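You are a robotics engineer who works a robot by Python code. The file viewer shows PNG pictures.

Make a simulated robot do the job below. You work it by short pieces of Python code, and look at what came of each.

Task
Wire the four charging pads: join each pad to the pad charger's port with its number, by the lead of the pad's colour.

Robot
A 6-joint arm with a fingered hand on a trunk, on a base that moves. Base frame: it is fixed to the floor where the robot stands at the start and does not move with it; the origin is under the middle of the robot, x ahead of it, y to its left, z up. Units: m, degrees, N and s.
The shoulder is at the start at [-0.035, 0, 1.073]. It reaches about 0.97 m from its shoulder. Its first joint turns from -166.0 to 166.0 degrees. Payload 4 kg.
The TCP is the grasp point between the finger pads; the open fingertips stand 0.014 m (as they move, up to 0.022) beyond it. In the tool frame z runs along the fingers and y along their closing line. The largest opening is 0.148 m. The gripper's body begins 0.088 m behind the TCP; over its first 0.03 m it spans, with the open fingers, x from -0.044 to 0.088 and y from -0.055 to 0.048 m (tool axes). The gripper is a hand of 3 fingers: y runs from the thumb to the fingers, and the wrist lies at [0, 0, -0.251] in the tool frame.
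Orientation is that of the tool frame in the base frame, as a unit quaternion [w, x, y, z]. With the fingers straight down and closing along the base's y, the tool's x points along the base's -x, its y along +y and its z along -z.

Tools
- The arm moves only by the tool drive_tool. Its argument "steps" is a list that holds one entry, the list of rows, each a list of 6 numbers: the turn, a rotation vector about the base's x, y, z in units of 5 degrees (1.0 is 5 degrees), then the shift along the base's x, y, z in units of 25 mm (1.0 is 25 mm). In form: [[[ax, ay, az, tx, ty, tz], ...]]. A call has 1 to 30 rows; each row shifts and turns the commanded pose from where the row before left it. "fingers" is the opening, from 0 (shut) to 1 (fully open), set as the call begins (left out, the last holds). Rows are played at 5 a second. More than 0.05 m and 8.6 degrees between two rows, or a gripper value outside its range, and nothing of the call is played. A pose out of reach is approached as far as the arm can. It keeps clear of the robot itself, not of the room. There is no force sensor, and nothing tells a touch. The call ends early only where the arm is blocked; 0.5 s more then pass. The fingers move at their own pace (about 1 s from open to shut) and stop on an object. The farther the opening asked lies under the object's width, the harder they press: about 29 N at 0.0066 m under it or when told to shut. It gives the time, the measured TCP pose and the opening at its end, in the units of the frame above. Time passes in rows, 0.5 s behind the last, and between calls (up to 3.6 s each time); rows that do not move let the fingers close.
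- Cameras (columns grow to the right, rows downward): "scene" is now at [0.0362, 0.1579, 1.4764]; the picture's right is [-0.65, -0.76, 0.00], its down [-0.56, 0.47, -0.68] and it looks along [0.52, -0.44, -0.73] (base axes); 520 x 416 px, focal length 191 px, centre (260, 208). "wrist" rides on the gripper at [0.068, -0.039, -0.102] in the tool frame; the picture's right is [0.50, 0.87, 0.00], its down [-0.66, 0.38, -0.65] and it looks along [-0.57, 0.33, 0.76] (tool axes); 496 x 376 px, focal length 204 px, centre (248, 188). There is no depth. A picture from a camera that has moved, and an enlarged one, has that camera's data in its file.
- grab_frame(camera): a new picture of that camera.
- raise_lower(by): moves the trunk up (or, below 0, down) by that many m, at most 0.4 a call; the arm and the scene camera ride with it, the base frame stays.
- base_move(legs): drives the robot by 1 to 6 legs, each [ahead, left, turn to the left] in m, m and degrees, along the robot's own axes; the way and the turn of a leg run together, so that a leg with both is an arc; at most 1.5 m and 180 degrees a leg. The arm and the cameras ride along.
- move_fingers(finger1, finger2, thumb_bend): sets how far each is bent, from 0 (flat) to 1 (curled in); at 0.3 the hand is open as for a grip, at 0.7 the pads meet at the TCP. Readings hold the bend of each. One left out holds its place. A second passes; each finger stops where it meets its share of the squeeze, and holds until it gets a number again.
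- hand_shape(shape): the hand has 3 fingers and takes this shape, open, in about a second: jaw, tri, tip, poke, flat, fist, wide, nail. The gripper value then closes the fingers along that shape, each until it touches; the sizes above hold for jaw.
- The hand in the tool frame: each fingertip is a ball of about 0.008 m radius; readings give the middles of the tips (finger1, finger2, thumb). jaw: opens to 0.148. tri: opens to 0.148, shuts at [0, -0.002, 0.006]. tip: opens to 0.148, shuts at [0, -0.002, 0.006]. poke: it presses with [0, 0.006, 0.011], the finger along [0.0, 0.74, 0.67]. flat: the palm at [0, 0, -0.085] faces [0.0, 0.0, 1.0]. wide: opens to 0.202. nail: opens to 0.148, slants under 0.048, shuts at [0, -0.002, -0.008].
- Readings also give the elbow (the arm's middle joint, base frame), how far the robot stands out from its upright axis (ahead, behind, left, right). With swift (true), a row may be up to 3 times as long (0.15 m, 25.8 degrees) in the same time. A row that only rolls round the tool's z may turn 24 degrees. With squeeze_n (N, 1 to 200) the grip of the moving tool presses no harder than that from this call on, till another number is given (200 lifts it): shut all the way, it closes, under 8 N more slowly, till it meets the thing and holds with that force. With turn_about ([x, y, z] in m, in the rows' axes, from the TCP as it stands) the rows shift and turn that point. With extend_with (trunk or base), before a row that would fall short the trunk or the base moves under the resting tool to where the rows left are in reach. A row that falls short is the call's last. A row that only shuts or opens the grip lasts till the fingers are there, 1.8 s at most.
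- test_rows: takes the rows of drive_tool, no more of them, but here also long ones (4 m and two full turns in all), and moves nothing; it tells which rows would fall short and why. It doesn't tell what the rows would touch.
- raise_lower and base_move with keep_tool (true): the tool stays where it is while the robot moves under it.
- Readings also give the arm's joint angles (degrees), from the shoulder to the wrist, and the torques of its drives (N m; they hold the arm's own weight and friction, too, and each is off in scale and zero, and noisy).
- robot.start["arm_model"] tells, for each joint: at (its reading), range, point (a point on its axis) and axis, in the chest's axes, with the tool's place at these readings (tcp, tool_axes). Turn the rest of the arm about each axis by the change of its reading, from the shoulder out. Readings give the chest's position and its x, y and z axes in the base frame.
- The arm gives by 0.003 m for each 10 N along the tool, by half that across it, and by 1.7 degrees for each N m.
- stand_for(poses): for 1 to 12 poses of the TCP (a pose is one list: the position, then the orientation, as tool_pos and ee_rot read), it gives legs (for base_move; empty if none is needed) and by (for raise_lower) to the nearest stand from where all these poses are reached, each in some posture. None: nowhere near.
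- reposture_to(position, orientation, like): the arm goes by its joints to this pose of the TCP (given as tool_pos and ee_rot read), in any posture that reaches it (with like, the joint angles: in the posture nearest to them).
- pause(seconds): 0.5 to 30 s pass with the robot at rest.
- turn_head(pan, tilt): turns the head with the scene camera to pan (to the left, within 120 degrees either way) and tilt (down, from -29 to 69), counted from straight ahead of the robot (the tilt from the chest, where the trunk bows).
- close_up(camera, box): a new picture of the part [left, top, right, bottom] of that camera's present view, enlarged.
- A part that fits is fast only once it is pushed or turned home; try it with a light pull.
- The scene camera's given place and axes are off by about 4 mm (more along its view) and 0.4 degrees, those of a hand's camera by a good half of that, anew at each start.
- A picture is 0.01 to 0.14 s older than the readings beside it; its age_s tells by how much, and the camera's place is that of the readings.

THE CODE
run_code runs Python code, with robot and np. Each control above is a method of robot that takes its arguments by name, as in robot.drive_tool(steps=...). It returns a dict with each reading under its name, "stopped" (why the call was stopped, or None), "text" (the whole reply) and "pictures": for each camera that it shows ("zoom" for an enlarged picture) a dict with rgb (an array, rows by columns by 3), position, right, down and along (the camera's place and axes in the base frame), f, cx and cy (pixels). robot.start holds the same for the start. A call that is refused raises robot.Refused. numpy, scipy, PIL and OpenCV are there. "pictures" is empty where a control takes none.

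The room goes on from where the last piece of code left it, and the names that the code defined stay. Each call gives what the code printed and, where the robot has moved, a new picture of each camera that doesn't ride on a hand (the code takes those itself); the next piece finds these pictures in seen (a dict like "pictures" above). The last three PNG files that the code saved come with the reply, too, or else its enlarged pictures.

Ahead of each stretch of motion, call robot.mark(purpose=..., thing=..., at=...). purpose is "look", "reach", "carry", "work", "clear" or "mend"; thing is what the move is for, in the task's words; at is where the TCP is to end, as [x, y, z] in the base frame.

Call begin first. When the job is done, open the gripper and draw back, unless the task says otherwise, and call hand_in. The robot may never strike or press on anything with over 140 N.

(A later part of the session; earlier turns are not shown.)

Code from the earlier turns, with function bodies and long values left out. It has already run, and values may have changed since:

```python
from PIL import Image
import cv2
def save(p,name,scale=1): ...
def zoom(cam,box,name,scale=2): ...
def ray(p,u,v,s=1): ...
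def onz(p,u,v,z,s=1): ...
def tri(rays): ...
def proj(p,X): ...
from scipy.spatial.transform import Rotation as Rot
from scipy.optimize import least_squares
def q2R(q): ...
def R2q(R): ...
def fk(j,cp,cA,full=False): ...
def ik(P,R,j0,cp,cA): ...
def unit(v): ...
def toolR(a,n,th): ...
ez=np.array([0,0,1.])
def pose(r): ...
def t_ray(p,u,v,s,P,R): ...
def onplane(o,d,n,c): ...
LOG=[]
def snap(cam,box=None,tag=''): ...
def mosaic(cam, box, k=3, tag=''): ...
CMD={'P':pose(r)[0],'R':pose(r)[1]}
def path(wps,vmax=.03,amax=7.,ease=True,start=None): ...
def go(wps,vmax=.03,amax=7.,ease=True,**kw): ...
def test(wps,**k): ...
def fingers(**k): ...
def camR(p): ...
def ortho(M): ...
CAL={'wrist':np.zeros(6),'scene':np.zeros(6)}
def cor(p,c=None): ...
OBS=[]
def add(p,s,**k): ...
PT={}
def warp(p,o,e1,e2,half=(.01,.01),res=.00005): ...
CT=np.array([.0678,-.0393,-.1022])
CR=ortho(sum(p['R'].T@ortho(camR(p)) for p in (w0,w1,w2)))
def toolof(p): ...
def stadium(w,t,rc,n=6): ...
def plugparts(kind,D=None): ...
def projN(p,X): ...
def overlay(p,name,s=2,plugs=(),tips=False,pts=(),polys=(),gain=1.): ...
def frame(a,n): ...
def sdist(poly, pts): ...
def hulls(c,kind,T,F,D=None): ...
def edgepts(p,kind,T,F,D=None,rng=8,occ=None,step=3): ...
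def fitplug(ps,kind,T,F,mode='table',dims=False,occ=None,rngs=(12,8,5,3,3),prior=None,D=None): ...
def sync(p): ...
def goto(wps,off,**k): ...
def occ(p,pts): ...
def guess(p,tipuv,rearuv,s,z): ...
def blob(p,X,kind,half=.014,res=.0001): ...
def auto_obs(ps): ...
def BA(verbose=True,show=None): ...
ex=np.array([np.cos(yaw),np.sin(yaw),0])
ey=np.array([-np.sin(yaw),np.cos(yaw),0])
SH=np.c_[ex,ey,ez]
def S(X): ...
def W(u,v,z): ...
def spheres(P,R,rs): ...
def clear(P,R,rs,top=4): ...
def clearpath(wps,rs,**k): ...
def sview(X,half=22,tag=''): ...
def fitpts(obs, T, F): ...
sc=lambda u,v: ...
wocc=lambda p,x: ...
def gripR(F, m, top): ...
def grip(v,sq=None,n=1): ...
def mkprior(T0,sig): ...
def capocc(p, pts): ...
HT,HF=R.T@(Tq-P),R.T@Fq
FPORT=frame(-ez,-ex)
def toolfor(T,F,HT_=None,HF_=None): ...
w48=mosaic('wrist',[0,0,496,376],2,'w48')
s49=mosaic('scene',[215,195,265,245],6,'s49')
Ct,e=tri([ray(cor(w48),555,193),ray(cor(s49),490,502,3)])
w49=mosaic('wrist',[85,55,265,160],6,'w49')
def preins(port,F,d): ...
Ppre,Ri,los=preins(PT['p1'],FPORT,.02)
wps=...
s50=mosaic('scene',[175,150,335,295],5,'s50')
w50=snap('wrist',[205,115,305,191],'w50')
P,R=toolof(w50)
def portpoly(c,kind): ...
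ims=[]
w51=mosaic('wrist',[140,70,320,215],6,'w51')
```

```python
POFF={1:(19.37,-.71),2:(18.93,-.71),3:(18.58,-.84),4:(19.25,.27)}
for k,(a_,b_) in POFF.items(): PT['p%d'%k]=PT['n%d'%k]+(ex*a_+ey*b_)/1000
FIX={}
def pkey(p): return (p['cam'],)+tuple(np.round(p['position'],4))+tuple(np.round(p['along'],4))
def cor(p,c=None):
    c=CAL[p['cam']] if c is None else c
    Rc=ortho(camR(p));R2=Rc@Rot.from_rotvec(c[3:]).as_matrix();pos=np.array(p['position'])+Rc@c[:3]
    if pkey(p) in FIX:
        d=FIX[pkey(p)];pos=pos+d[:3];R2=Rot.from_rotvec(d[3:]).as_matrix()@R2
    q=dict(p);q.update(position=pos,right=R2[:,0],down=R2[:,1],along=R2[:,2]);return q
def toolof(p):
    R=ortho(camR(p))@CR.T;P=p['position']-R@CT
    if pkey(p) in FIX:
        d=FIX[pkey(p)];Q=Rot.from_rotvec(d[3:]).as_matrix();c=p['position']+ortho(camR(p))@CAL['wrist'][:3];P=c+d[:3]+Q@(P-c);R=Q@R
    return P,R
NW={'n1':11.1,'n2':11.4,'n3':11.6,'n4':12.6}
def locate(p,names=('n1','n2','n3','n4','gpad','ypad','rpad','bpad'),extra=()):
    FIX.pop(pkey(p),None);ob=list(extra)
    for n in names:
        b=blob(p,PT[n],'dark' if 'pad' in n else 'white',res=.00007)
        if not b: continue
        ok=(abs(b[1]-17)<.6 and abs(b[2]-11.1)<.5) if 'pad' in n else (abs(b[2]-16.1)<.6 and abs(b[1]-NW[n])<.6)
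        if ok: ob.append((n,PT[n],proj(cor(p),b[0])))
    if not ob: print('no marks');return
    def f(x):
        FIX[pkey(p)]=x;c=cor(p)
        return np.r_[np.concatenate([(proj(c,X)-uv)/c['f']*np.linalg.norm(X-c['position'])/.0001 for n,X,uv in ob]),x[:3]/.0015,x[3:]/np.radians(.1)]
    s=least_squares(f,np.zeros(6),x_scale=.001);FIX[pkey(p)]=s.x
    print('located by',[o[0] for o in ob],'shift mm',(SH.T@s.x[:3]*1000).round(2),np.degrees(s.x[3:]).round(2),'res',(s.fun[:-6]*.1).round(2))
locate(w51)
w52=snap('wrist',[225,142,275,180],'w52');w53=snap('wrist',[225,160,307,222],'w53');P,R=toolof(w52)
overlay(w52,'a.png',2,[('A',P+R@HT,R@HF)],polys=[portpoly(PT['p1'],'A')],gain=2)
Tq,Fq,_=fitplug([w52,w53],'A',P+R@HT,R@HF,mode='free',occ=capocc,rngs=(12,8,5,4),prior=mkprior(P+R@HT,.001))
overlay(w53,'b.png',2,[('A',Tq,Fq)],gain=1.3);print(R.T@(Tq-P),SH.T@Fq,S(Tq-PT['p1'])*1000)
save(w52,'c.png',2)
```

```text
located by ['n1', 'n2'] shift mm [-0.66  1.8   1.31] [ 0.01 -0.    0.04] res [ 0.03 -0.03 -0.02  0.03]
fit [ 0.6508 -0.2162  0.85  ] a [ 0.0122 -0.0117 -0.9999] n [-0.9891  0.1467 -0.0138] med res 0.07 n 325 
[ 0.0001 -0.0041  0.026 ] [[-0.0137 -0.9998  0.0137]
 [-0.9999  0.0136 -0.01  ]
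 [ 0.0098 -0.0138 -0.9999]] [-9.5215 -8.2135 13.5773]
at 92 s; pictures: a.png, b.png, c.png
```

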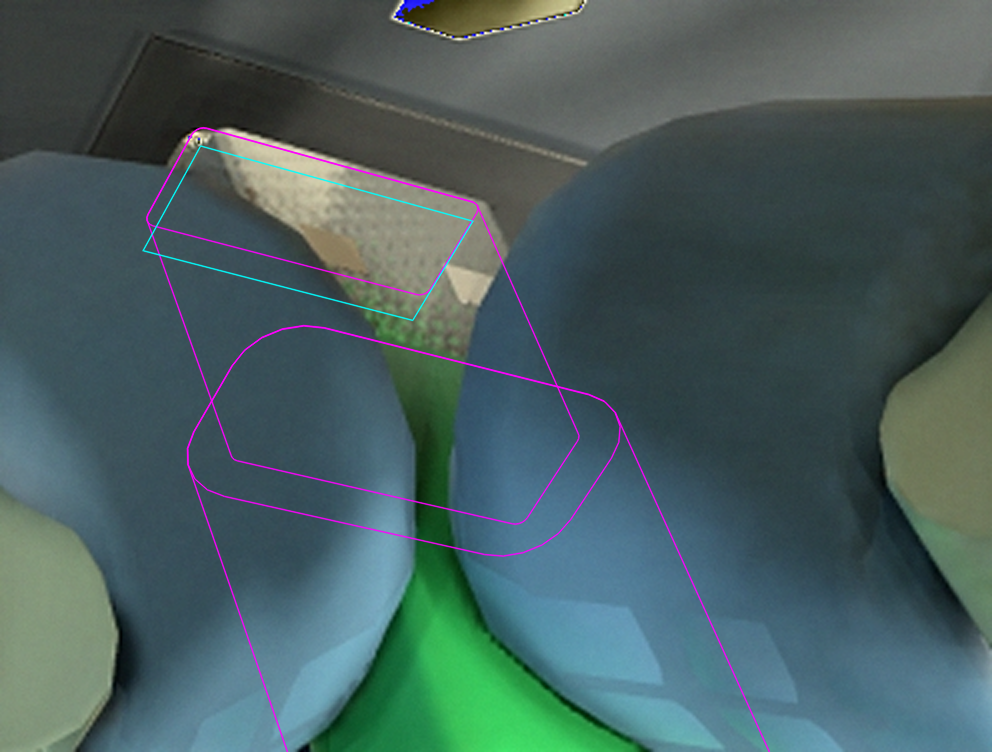

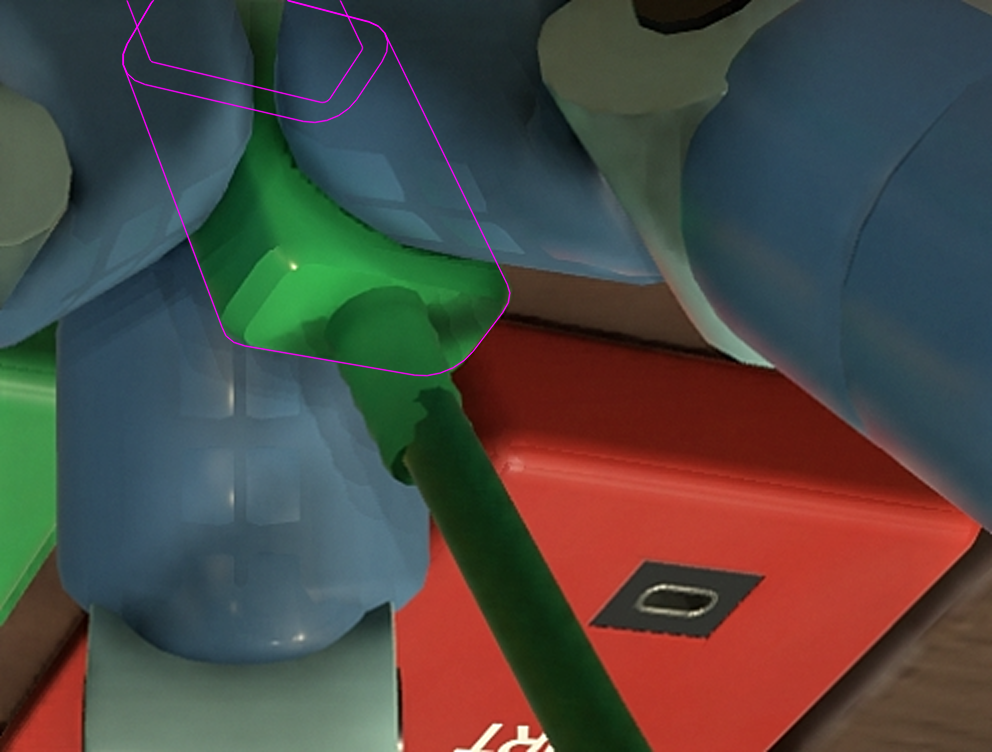

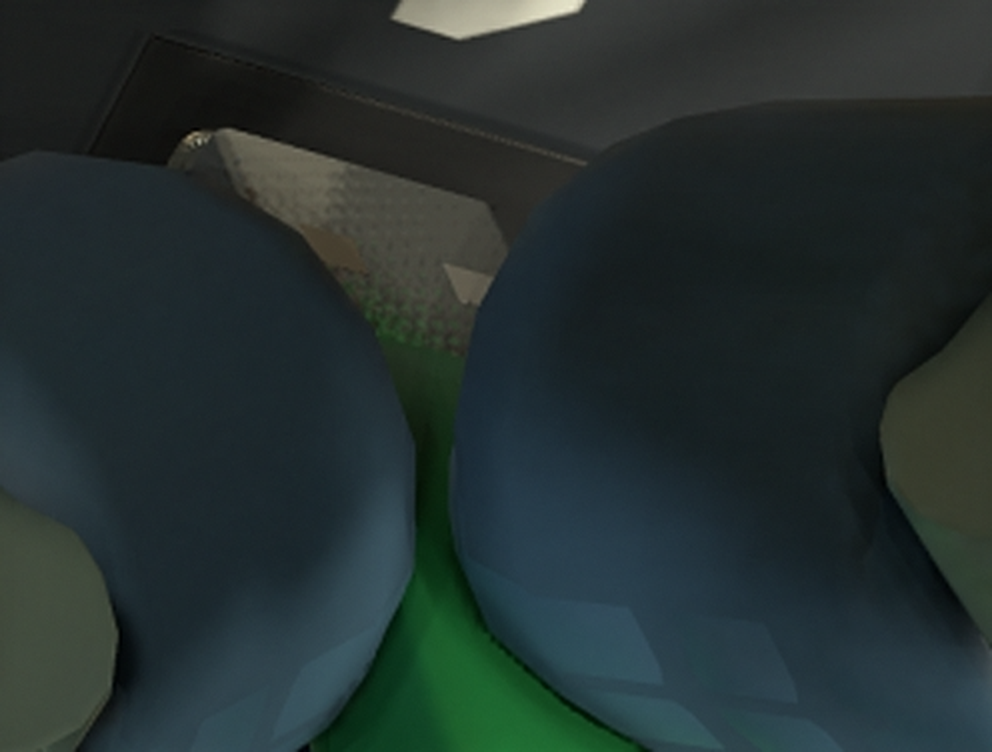

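```python
def hand_fit(kind,guess=None,sig=.001,boxes=([225,142,275,180],[225,160,307,222]),loc=[140,70,320,215],show=True,port=None,rngs=(12,8,5,4)):
    global HT,HF
    wl=mosaic('wrist',loc,6,'loc');locate(wl)
    ps=[snap('wrist',b) for b in boxes];P,R=toolof(ps[0]);T0,F0=(P+R@HT,R@HF) if guess is None else guess
    T,F,_=fitplug(ps,kind,T0,F0,mode='free',occ=capocc,rngs=rngs,prior=mkprior(P+R@HT,sig))
    HT,HF=R.T@(T-P),R.T@F
    print('HT',HT*1000,'tip-port',S(T-port)*1000,'F',(SH.T@F).round(3).tolist())
    if show:
        overlay(ps[0],'a.png',2,[(kind,T,F)],polys=[portpoly(port,kind)],gain=1.8)
    return T,F,P,R,ps
def shift(T,Tnew,F=None,Fnew=None,**k):
    # move so that the plug's tip goes from T to Tnew (and its frame from F to Fnew)
    Q=np.eye(3) if F is None else Fnew@F.T
    arm=CMD['R']@HT
    return go([(CMD['P']+(Tnew-T)+arm-Q@arm,Q@CMD['R'])],**k)
HT,HF=R.T@(Tq-P),R.T@Fq
c=cor(w52);mid=Tq+Fq[:,1]*.0022;print('edge middle px',proj(c,mid)*2,'seen (351.5,165)')
los=unit(c['position']-PT['p1'])
robot.mark(purpose='work',thing='green lead, A plug into port 1',at=[0.661,-0.213,0.853])
r=shift(Tq,PT['p1']+los*.002,Fq,FPORT,vmax=.006)
T,F,P,R,ps=hand_fit('A',port=PT['p1']);save(ps[0],'b.png',2)
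s54=sview(PT['p1']+[0,0,.01],8);overlay(s54,'c.png',2,[('A',T,F)],polys=[portpoly(PT['p1'],'A')],gain=1.5)
```

```text
edge middle px [352.0841 163.4538] seen (351.5,165)
rows 3 t 92.8 pos [ 0.6618 -0.2154  0.8668] err mm [1.2 0.3 0.5] deg [-0.11  0.2  -0.37] j [21.1, 39.8, 0.0, 79.8, 24.1, 59.3, -115.6] tq [1.91, -20.79, 0.14, -6.41, 0.35, 0.0, -0.01] bend [0.69, 0.69, 0.69] tips [[0.009, 0.0059, 0.0054], [-0.0088, 0.0043, 0.006], [0.0007, -0.0096, 0.0047]]
located by ['n1', 'n2'] shift mm [0.39 1.32 0.74] [ 0.03 -0.01 -0.04] res [-0.02  0.06  0.02 -0.05]
fit [ 0.6603 -0.2107  0.8374] a [-0.0189 -0.0009 -0.9998] n [-0.9903  0.1377  0.0186] med res 0.16 n 320 
HT [-0.6345 -3.4327 27.5965] tip-port [-0.9091 -1.5037  0.9473] F [[-0.004, -1.0, -0.019], [-1.0, 0.004, -0.003], [0.004, 0.019, -1.0]]
at 93 s; pictures: scene, a.png, b.png, c.png
```

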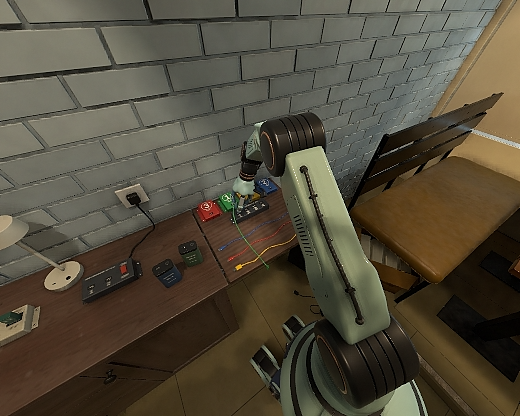

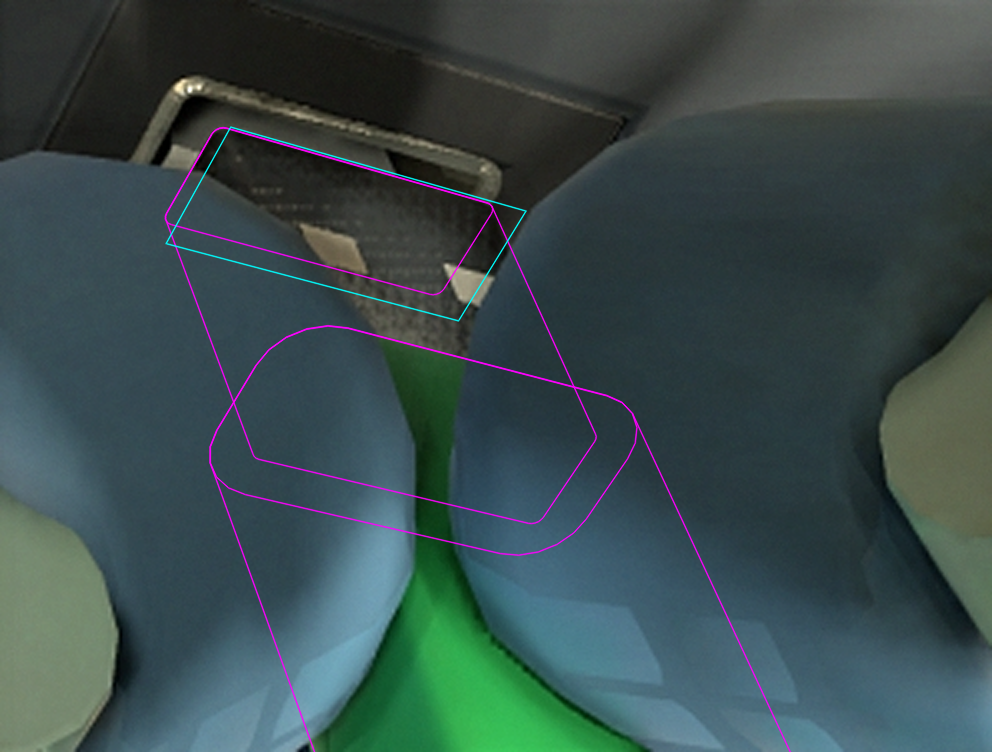

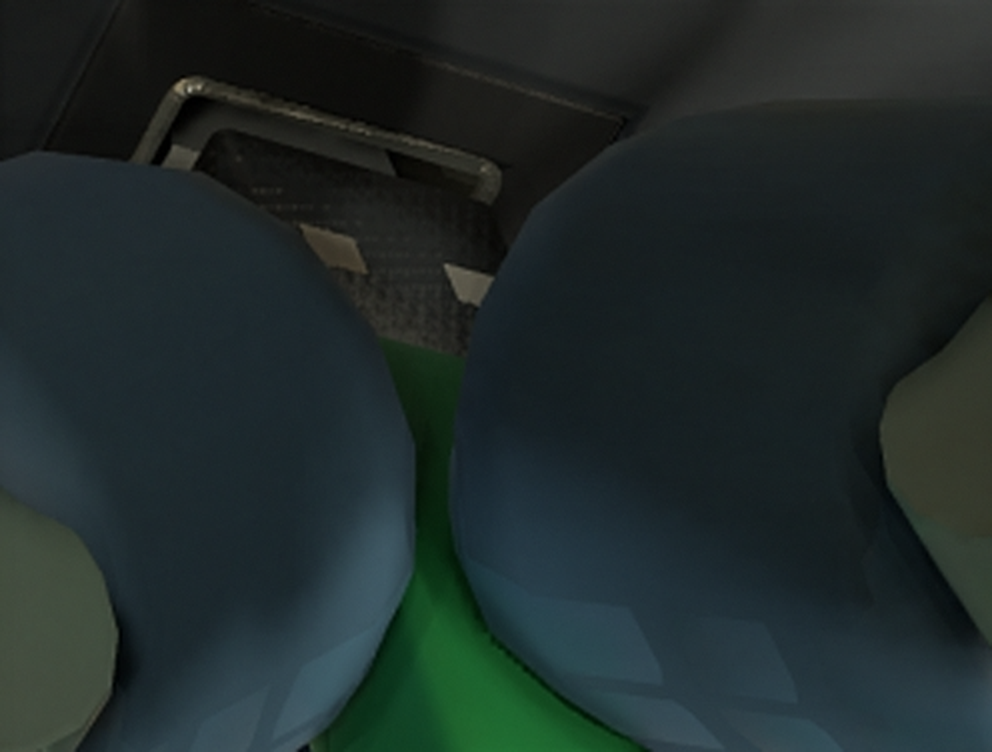

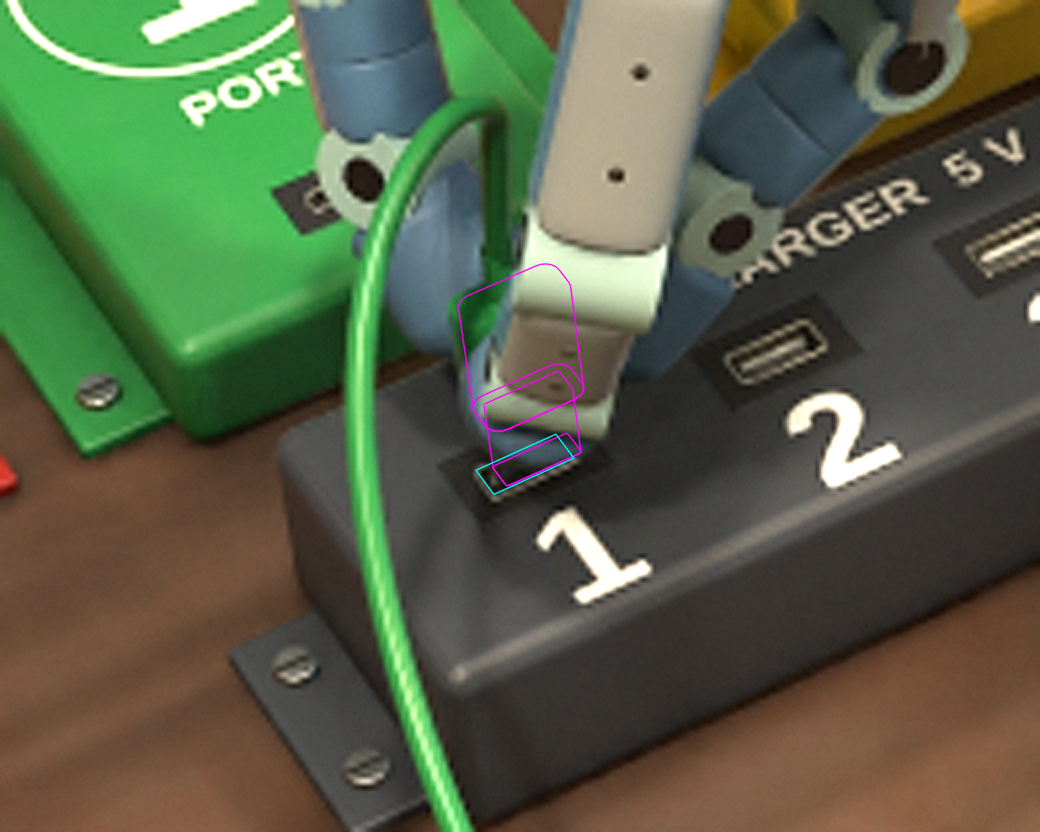

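```python
wl=[p for p in LOG if p['tag']=='loc'][-1]
print(pkey(wl),pkey(ps[0]),pkey(ps[0]) in FIX,ps[0]['age_s'],wl['age_s'])
overlay(wl,'a.png',1,polys=[portpoly(PT['p1'],'A'),portpoly(PT['p2'],'A')],pts=[PT['n1'],PT['n2']],gain=1.5)
w55=snap('wrist',[225,142,275,180]);print(pkey(w55));overlay(w55,'b.png',2,polys=[portpoly(PT['p1'],'A')],gain=1.5)
```

```text
('wrist', np.float64(0.5845), np.float64(-0.2734), np.float64(0.9524), np.float64(0.6249), np.float64(0.4503), np.float64(-0.6378)) ('wrist', np.float64(0.5846), np.float64(-0.2734), np.float64(0.9521), np.float64(0.6251), np.float64(0.4502), np.float64(-0.6376)) False 0.045 0.025
('wrist', np.float64(0.5846), np.float64(-0.2734), np.float64(0.9521), np.float64(0.6251), np.float64(0.4502), np.float64(-0.6376))
at 93 s; pictures: a.png, b.png
```

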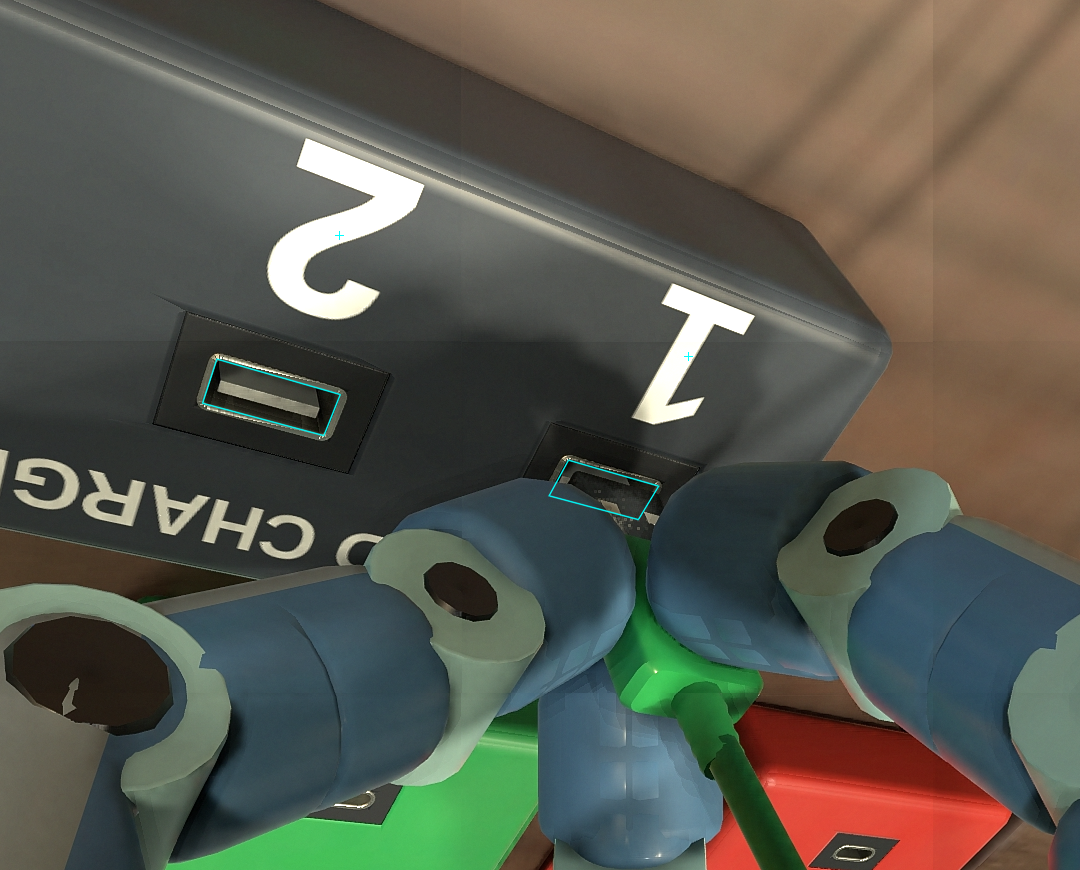

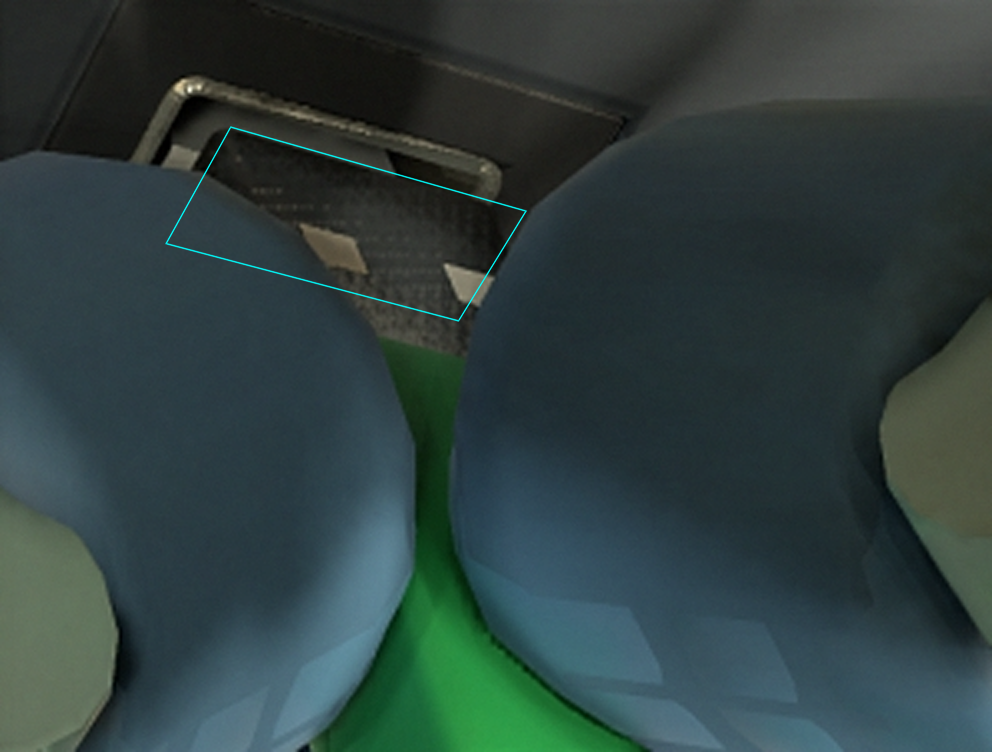

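```python
def same(ps,ref):
    for p in ps:
        for k in('position','right','down','along'): p[k]=ref[k]
def hand_fit(kind,guess=None,sig=.001,boxes=([225,142,275,180],[225,160,307,222]),loc=[140,70,320,215],show=True,port=None,rngs=(12,8,5,4),extra=None):
    global HT,HF
    for i in range(3): snap('wrist',boxes[0]);LOG.pop()
    ps=[snap('wrist',b) for b in boxes];wl=mosaic('wrist',loc,6,'loc');same(ps,wl);locate(wl)
    P,R=toolof(ps[0]);T0,F0=(P+R@HT,R@HF) if guess is None else guess
    T,F,_=fitplug(ps,kind,T0,F0,mode='free',occ=capocc,rngs=rngs,prior=mkprior(P+R@HT,sig))
    HT,HF=R.T@(T-P),R.T@F
    c=cor(wl)['position'];hit=T+(T-c)*(port[2]-T[2])/(T[2]-c[2])
    print('HT',HT*1000,'tip-port',S(T-port)*1000,'on the plane',S(hit-port)*1000,'F',(SH.T@F).round(3).tolist())
    if show: overlay(ps[0],'a.png',2,[(kind,T,F)],polys=[portpoly(port,kind)],gain=1.8)
    return T,F,P,R,ps
HT=np.array([-.0002,-.0039,.0266])
T,F,P,R,ps=hand_fit('A',port=PT['p1'],sig=.0003)
sl=mosaic('scene',[228,190,272,226],6,'sl');locate(sl)
s56=sview(PT['p1']+[0,0,.015],5);same([s56],sl)
s56['rgb']=np.mean([sview(PT['p1']+[0,0,.015],5)['rgb'] for i in range(4)],0)[100:340,130:400];s56['cx']-=130;s56['cy']-=100
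overlay(s56,'b.png',4,[('A',T,F)],polys=[portpoly(PT['p1'],'A')],gain=1.8,pts=[T-F[:,2]*.0326,T-F[:,2]*.042])
overlay(s56,'c.png',4,gain=2.2)
```

```text
located by ['n1', 'n2'] shift mm [0.17 1.25 1.18] [ 0.02 -0.01  0.01] res [ 0.01  0.   -0.01  0.  ]
fit [ 0.6604 -0.2096  0.839 ] a [-0.0152  0.0005 -0.9999] n [-0.9904  0.1375  0.0151] med res 0.15 n 322 
HT [-0.4123 -3.5461 27.1454] tip-port [-0.947  -0.4562  2.5564] on the plane [0.557 1.129 0.   ] F [[-0.004, -1.0, -0.015], [-1.0, 0.004, -0.002], [0.002, 0.015, -1.0]]
located by ['n1', 'n2', 'n3', 'n4'] shift mm [-0.1   0.48  0.68] [ 0.04 -0.03 -0.06] res [ 0.02 -0.03 -0.12 -0.04  0.07  0.08  0.03 -0.02]
at 93 s; pictures: a.png, b.png, c.png
```

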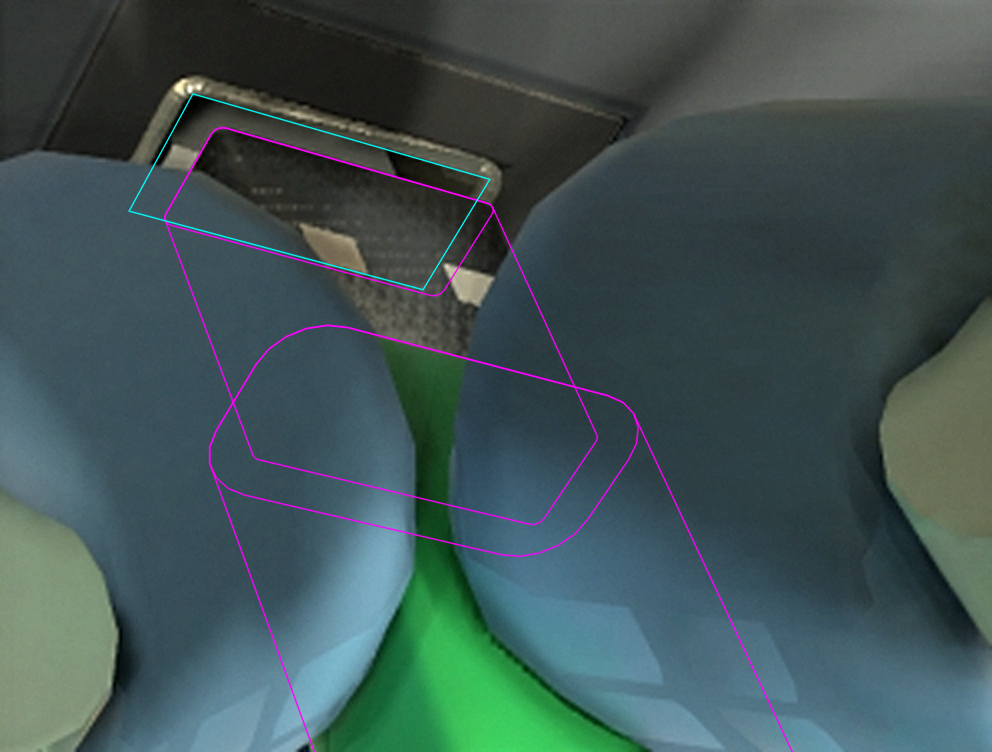

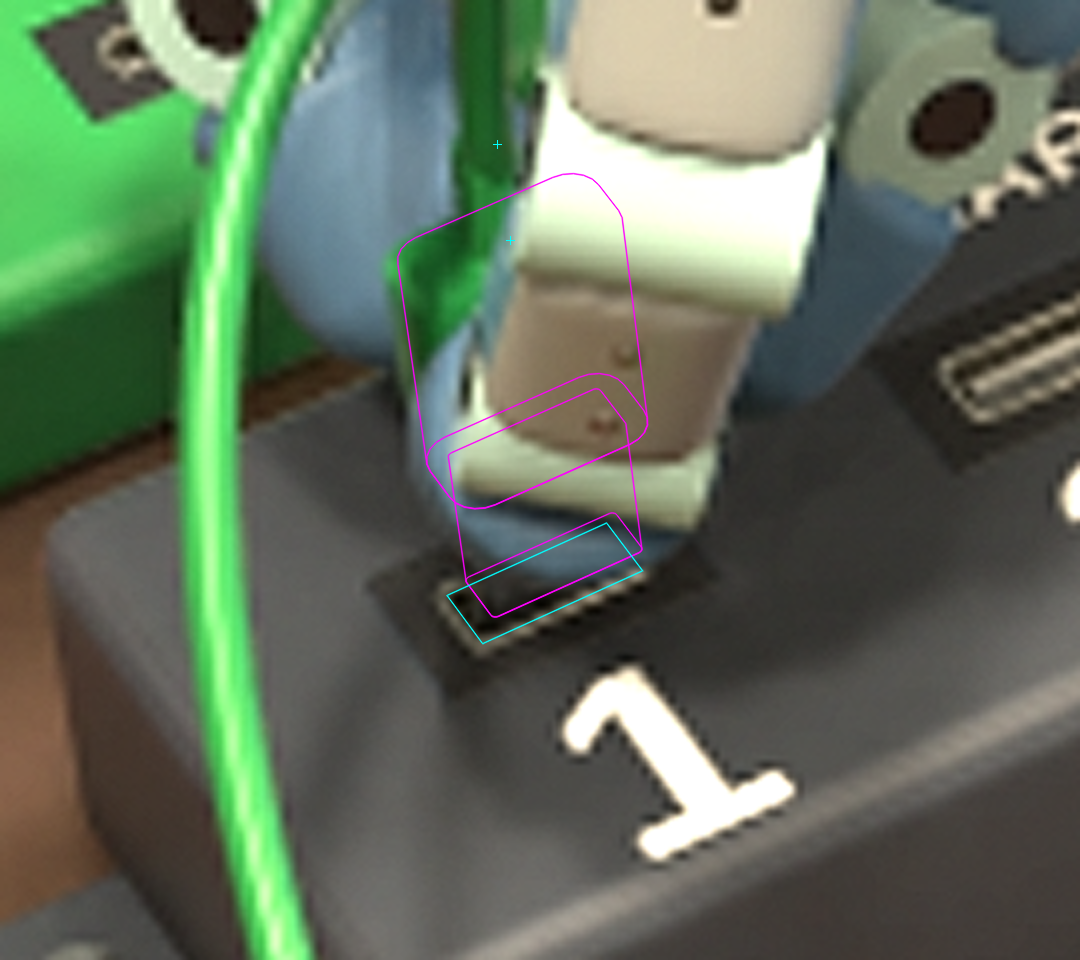

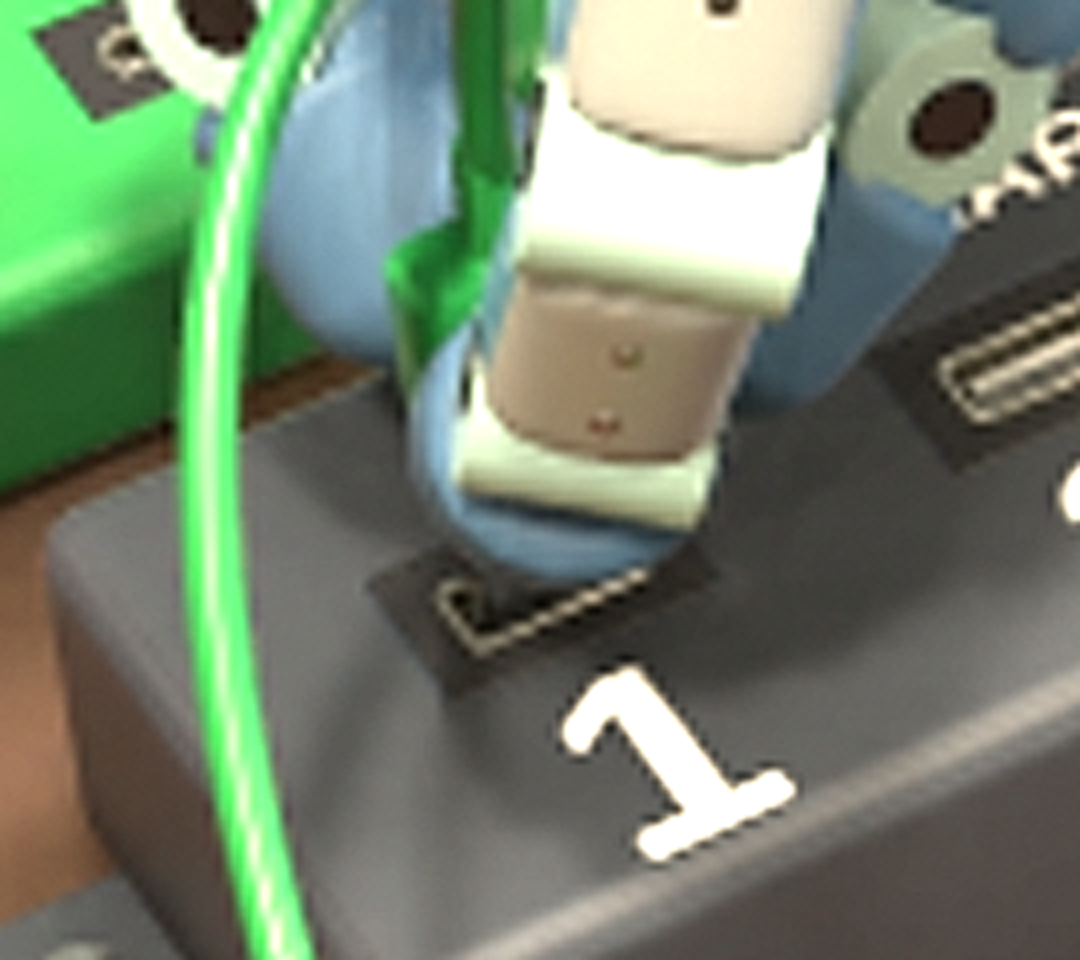

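```python
r=go([(CMD['P']+ex*.0005+ey*.0001-ez*.001,CMD['R']),(CMD['P']+ex*.0005+ey*.0001-ez*.004,CMD['R'])],vmax=.002)
T,F,P,R,ps=hand_fit('A',port=PT['p1'],sig=.0003);overlay(ps[0],'b.png',2,gain=2)
```

```text
rows 3 t 94.0 pos [ 0.6627 -0.2153  0.8629] err mm [1.6 0.3 0.6] deg [-0.25  0.04 -0.04] j [21.1, 40.3, 0.0, 79.4, 24.0, 59.3, -116.0] tq [1.8, -20.99, 0.25, -6.44, 0.15, 0.15, -0.03] bend [0.68, 0.69, 0.69] tips [[0.009, 0.0059, 0.0054], [-0.0088, 0.0043, 0.006], [0.0007, -0.0096, 0.0047]]
located by ['n1', 'n2'] shift mm [-1.1   1.23  0.11] [0.01 0.01 0.01] res [ 0.    0.    0.   -0.01]
fit [ 0.6611 -0.2104  0.8356] a [-0.065  -0.0288 -0.9975] n [-0.9811  0.1847  0.0586] med res 0.23 n 331 
HT [-0.2271 -3.7901 27.7473] tip-port [-0.1455 -1.1316 -0.8774] on the plane [-0.6532 -1.6734  0.    ] F [[-0.05, -0.997, -0.061], [-0.998, 0.052, -0.037], [0.04, 0.059, -0.997]]
at 94 s; pictures: scene, a.png, b.png
```

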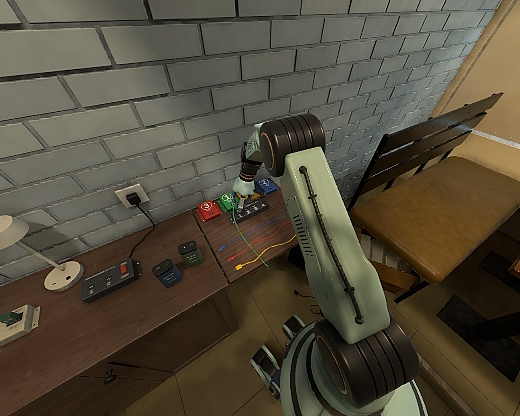

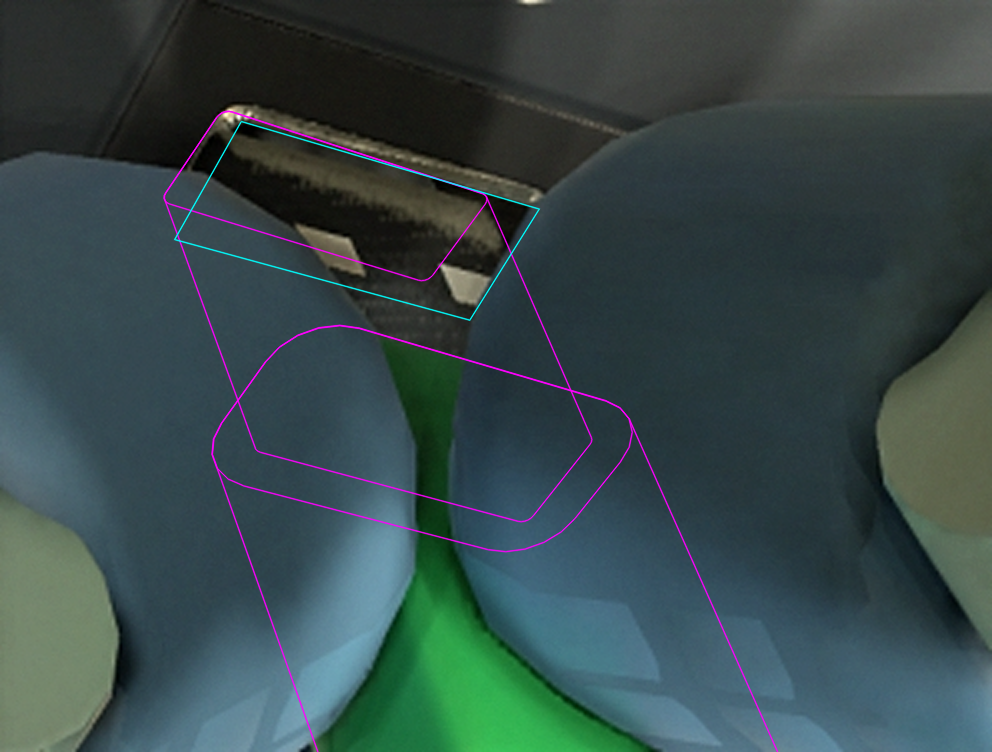

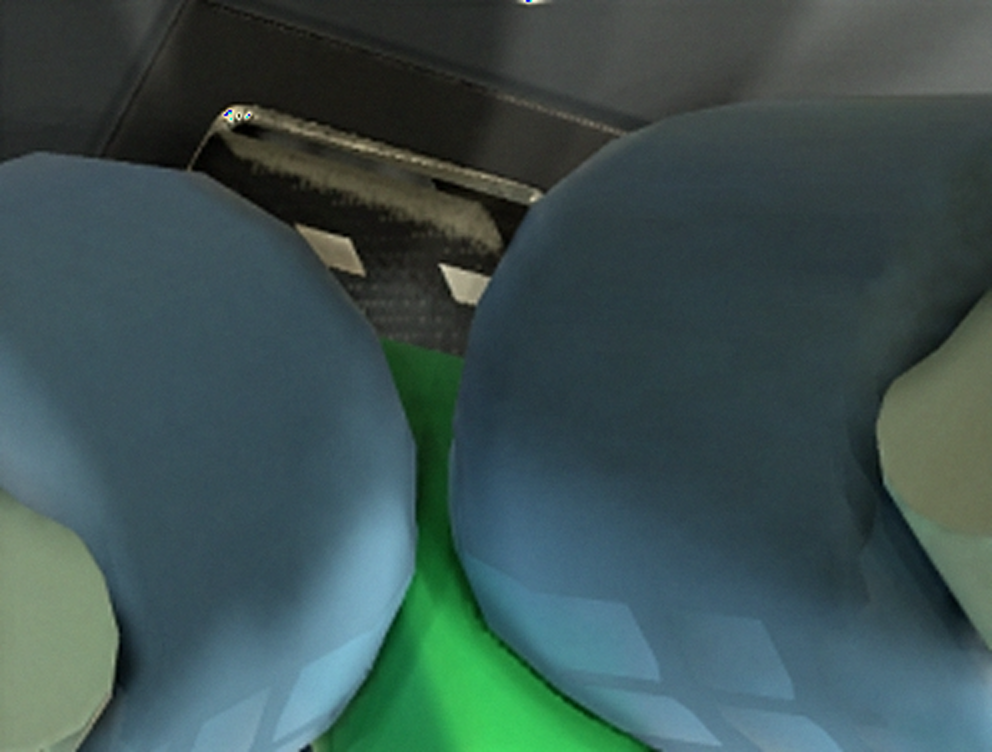

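```python
HT=np.array([-.0005,-.0035,.0275]);HF=ortho(toolof(w52)[1].T@Fq)
def look(kind,port,name,box=[215,130,297,192],gain=1.6):
    for i in range(2): snap('wrist',box);LOG.pop()
    p=snap('wrist',box);wl=mosaic('wrist',[140,70,320,215],6,'loc');same([p],wl);locate(wl);P,R=toolof(p)
    print('tip-port if the grip is unchanged',S(P+R@HT-port)*1000)
    overlay(p,name,2,[(kind,P+R@HT,R@HF)],polys=[portpoly(port,kind)],gain=gain);return p
for nm in ('a.png','b.png'):
    r=go([(CMD['P']-ez*.003,CMD['R'])],vmax=.0015);look('A',PT['p1'],nm)
    if r['joint torques'][1]>-16: break
```

```text
rows 3 t 94.7 pos [ 0.6622 -0.2173  0.8615] err mm [ 1.1 -1.7  2.2] deg [-0.14  0.03 -0.04] j [21.2, 40.4, 0.0, 79.4, 24.2, 59.2, -116.2] tq [2.38, -18.44, 0.41, -4.82, -0.31, -0.32, 0.01] bend [0.68, 0.69, 0.69] tips [[0.009, 0.0059, 0.0054], [-0.0091, 0.0059, 0.0063], [0.0, -0.0077, 0.0056]]
located by ['n1', 'n2'] shift mm [-0.    1.14 -0.3 ] [ 0.06 -0.01 -0.12] res [-0.07  0.17  0.07 -0.16]
tip-port if the grip is unchanged [ 0.5965 -0.8574 -2.3266]
rows 3 t 95.8 pos [ 0.6621 -0.2162  0.8568] err mm [ 1.  -0.6  0.5] deg [-0.14  0.03 -0.04] j [21.2, 40.8, 0.0, 79.4, 24.2, 58.8, -116.4] tq [2.11, -19.93, 0.05, -5.33, -0.01, -0.07, 0.0] bend [0.69, 0.69, 0.69] tips [[0.0101, 0.0031, 0.0041], [-0.0092, 0.0041, 0.0043], [-0.0004, -0.0081, 0.004]]
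located by ['n2'] shift mm [-0.41  0.92  0.1 ] [0.01 0.   0.  ] res [ 0. -0.]
tip-port if the grip is unchanged [ 0.3165 -0.9932 -7.2093]
at 96 s; pictures: scene, a.png, b.png
```

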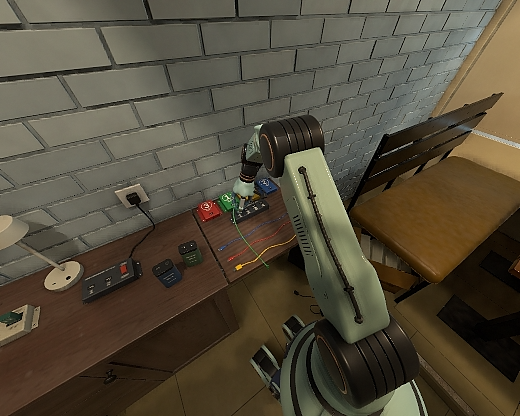

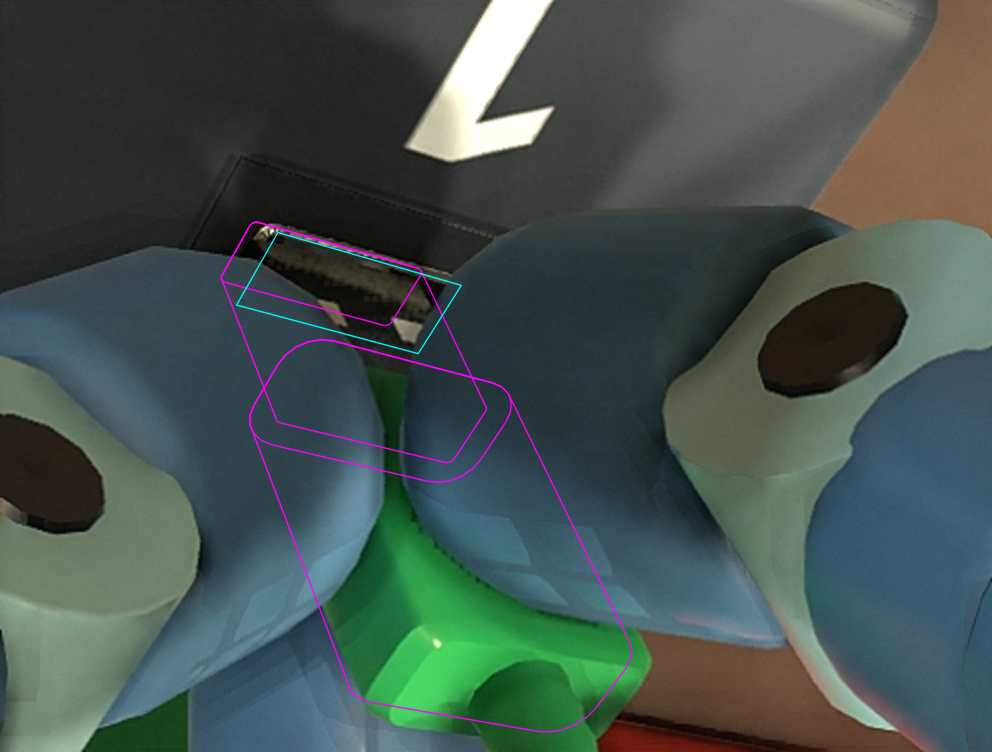

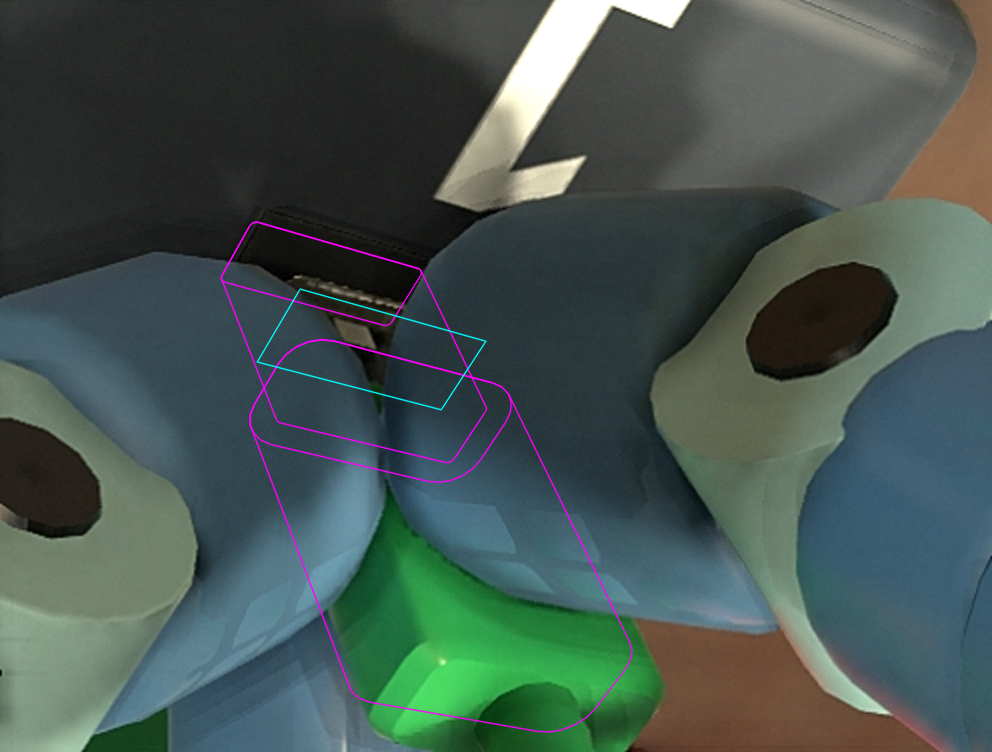

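```python
def depth(kind,port,Fp,d0,name='a.png',box=[215,150,315,226]):
    for i in range(2): snap('wrist',box);LOG.pop()
    p=snap('wrist',box);wl=mosaic('wrist',[140,70,320,215],6,'loc');same([p],wl);locate(wl)
    def oc(p,pts):
        return capocc(p,pts)|(pts[:,1]<proj(cor(p),port+[0,0,.006])[1])
    pr=lambda T2,F2:np.tile(np.r_[(T2-port)[:2]/.0002,Rot.from_matrix(F2@Fp.T).as_rotvec()/.03]/8,64)
    T,F,_=fitplug([p],kind,port-ez*d0,Fp,mode='free',occ=oc,rngs=(20,12,8,5),prior=pr)
    overlay(p,name,2,[(kind,T,F)],polys=[portpoly(port,kind)],gain=1.5);P,R=toolof(p)
    print('depth mm',(port[2]-T[2])*1000,'tip in hand',R.T@(T-P)*1000);return port[2]-T[2]
d=depth('A',PT['p1'],FPORT,.004)
for nm in ('b.png','c.png'):
    r=go([(CMD['P']-ez*.003+ey*.0003,CMD['R'])],vmax=.0015,fingers=0,squeeze_n=9);d=depth('A',PT['p1'],FPORT,d+.002,nm)
    if r['joint torques'][1]>-15: break
```

```text
located by ['n2'] shift mm [-0.4   0.92  0.1 ] [0.01 0.   0.  ] res [ 0. -0.]
fit [ 0.6614 -0.2094  0.8331] a [ 0.0225  0.0377 -0.999 ] n [-0.9913  0.1307 -0.0174] med res 0.03 n 358 
depth mm 3.3576404004062033 tip in hand [-0.0637 -1.4374 24.1314]
rows 3 t 96.7 pos [ 0.6624 -0.2166  0.8554] err mm [ 1.3 -1.3  2.1] deg [-0.25  0.04 -0.04] j [21.1, 41.1, 0.0, 79.4, 24.2, 58.6, -116.3] tq [0.55, -18.96, 0.33, -5.5, 0.22, 0.06, 0.02] bend [0.69, 0.69, 0.69] tips [[0.0096, 0.0049, 0.0055], [-0.009, 0.0051, 0.0065], [0.0003, -0.0072, 0.0054]]
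located by ['n2'] shift mm [-0.16  0.9   0.2 ] [ 0.01 -0.    0.  ] res [0. 0.]
fit [ 0.6614 -0.2094  0.8305] a [-0.0032 -0.0095 -1.    ] n [-0.992   0.1265  0.0019] med res 0.03 n 361 
depth mm 5.904655888748334 tip in hand [-0.0518 -2.0024 24.4115]
rows 3 t 97.6 pos [ 0.6623 -0.217   0.8536] err mm [ 1.1 -2.   3.3] deg [-0.14  0.03 -0.04] j [21.1, 41.3, 0.0, 79.4, 24.3, 58.4, -116.5] tq [0.68, -16.63, 0.31, -4.32, 0.22, -0.15, -0.06] bend [0.69, 0.69, 0.69] tips [[0.0096, 0.0049, 0.0055], [-0.009, 0.0051, 0.0065], [0.0003, -0.0072, 0.0054]]
located by ['n2'] shift mm [0.28 1.04 0.45] [ 0.01 -0.01  0.  ] res [0. 0.]
fit [ 0.6614 -0.2093  0.8293] a [-0.0056 -0.0063 -1.    ] n [-0.9912  0.1321  0.0048] med res 0.02 n 363 
depth mm 7.092401884707833 tip in hand [-0.0324 -1.356  24.2612]
at 98 s; pictures: scene, a.png, b.png, c.png
```

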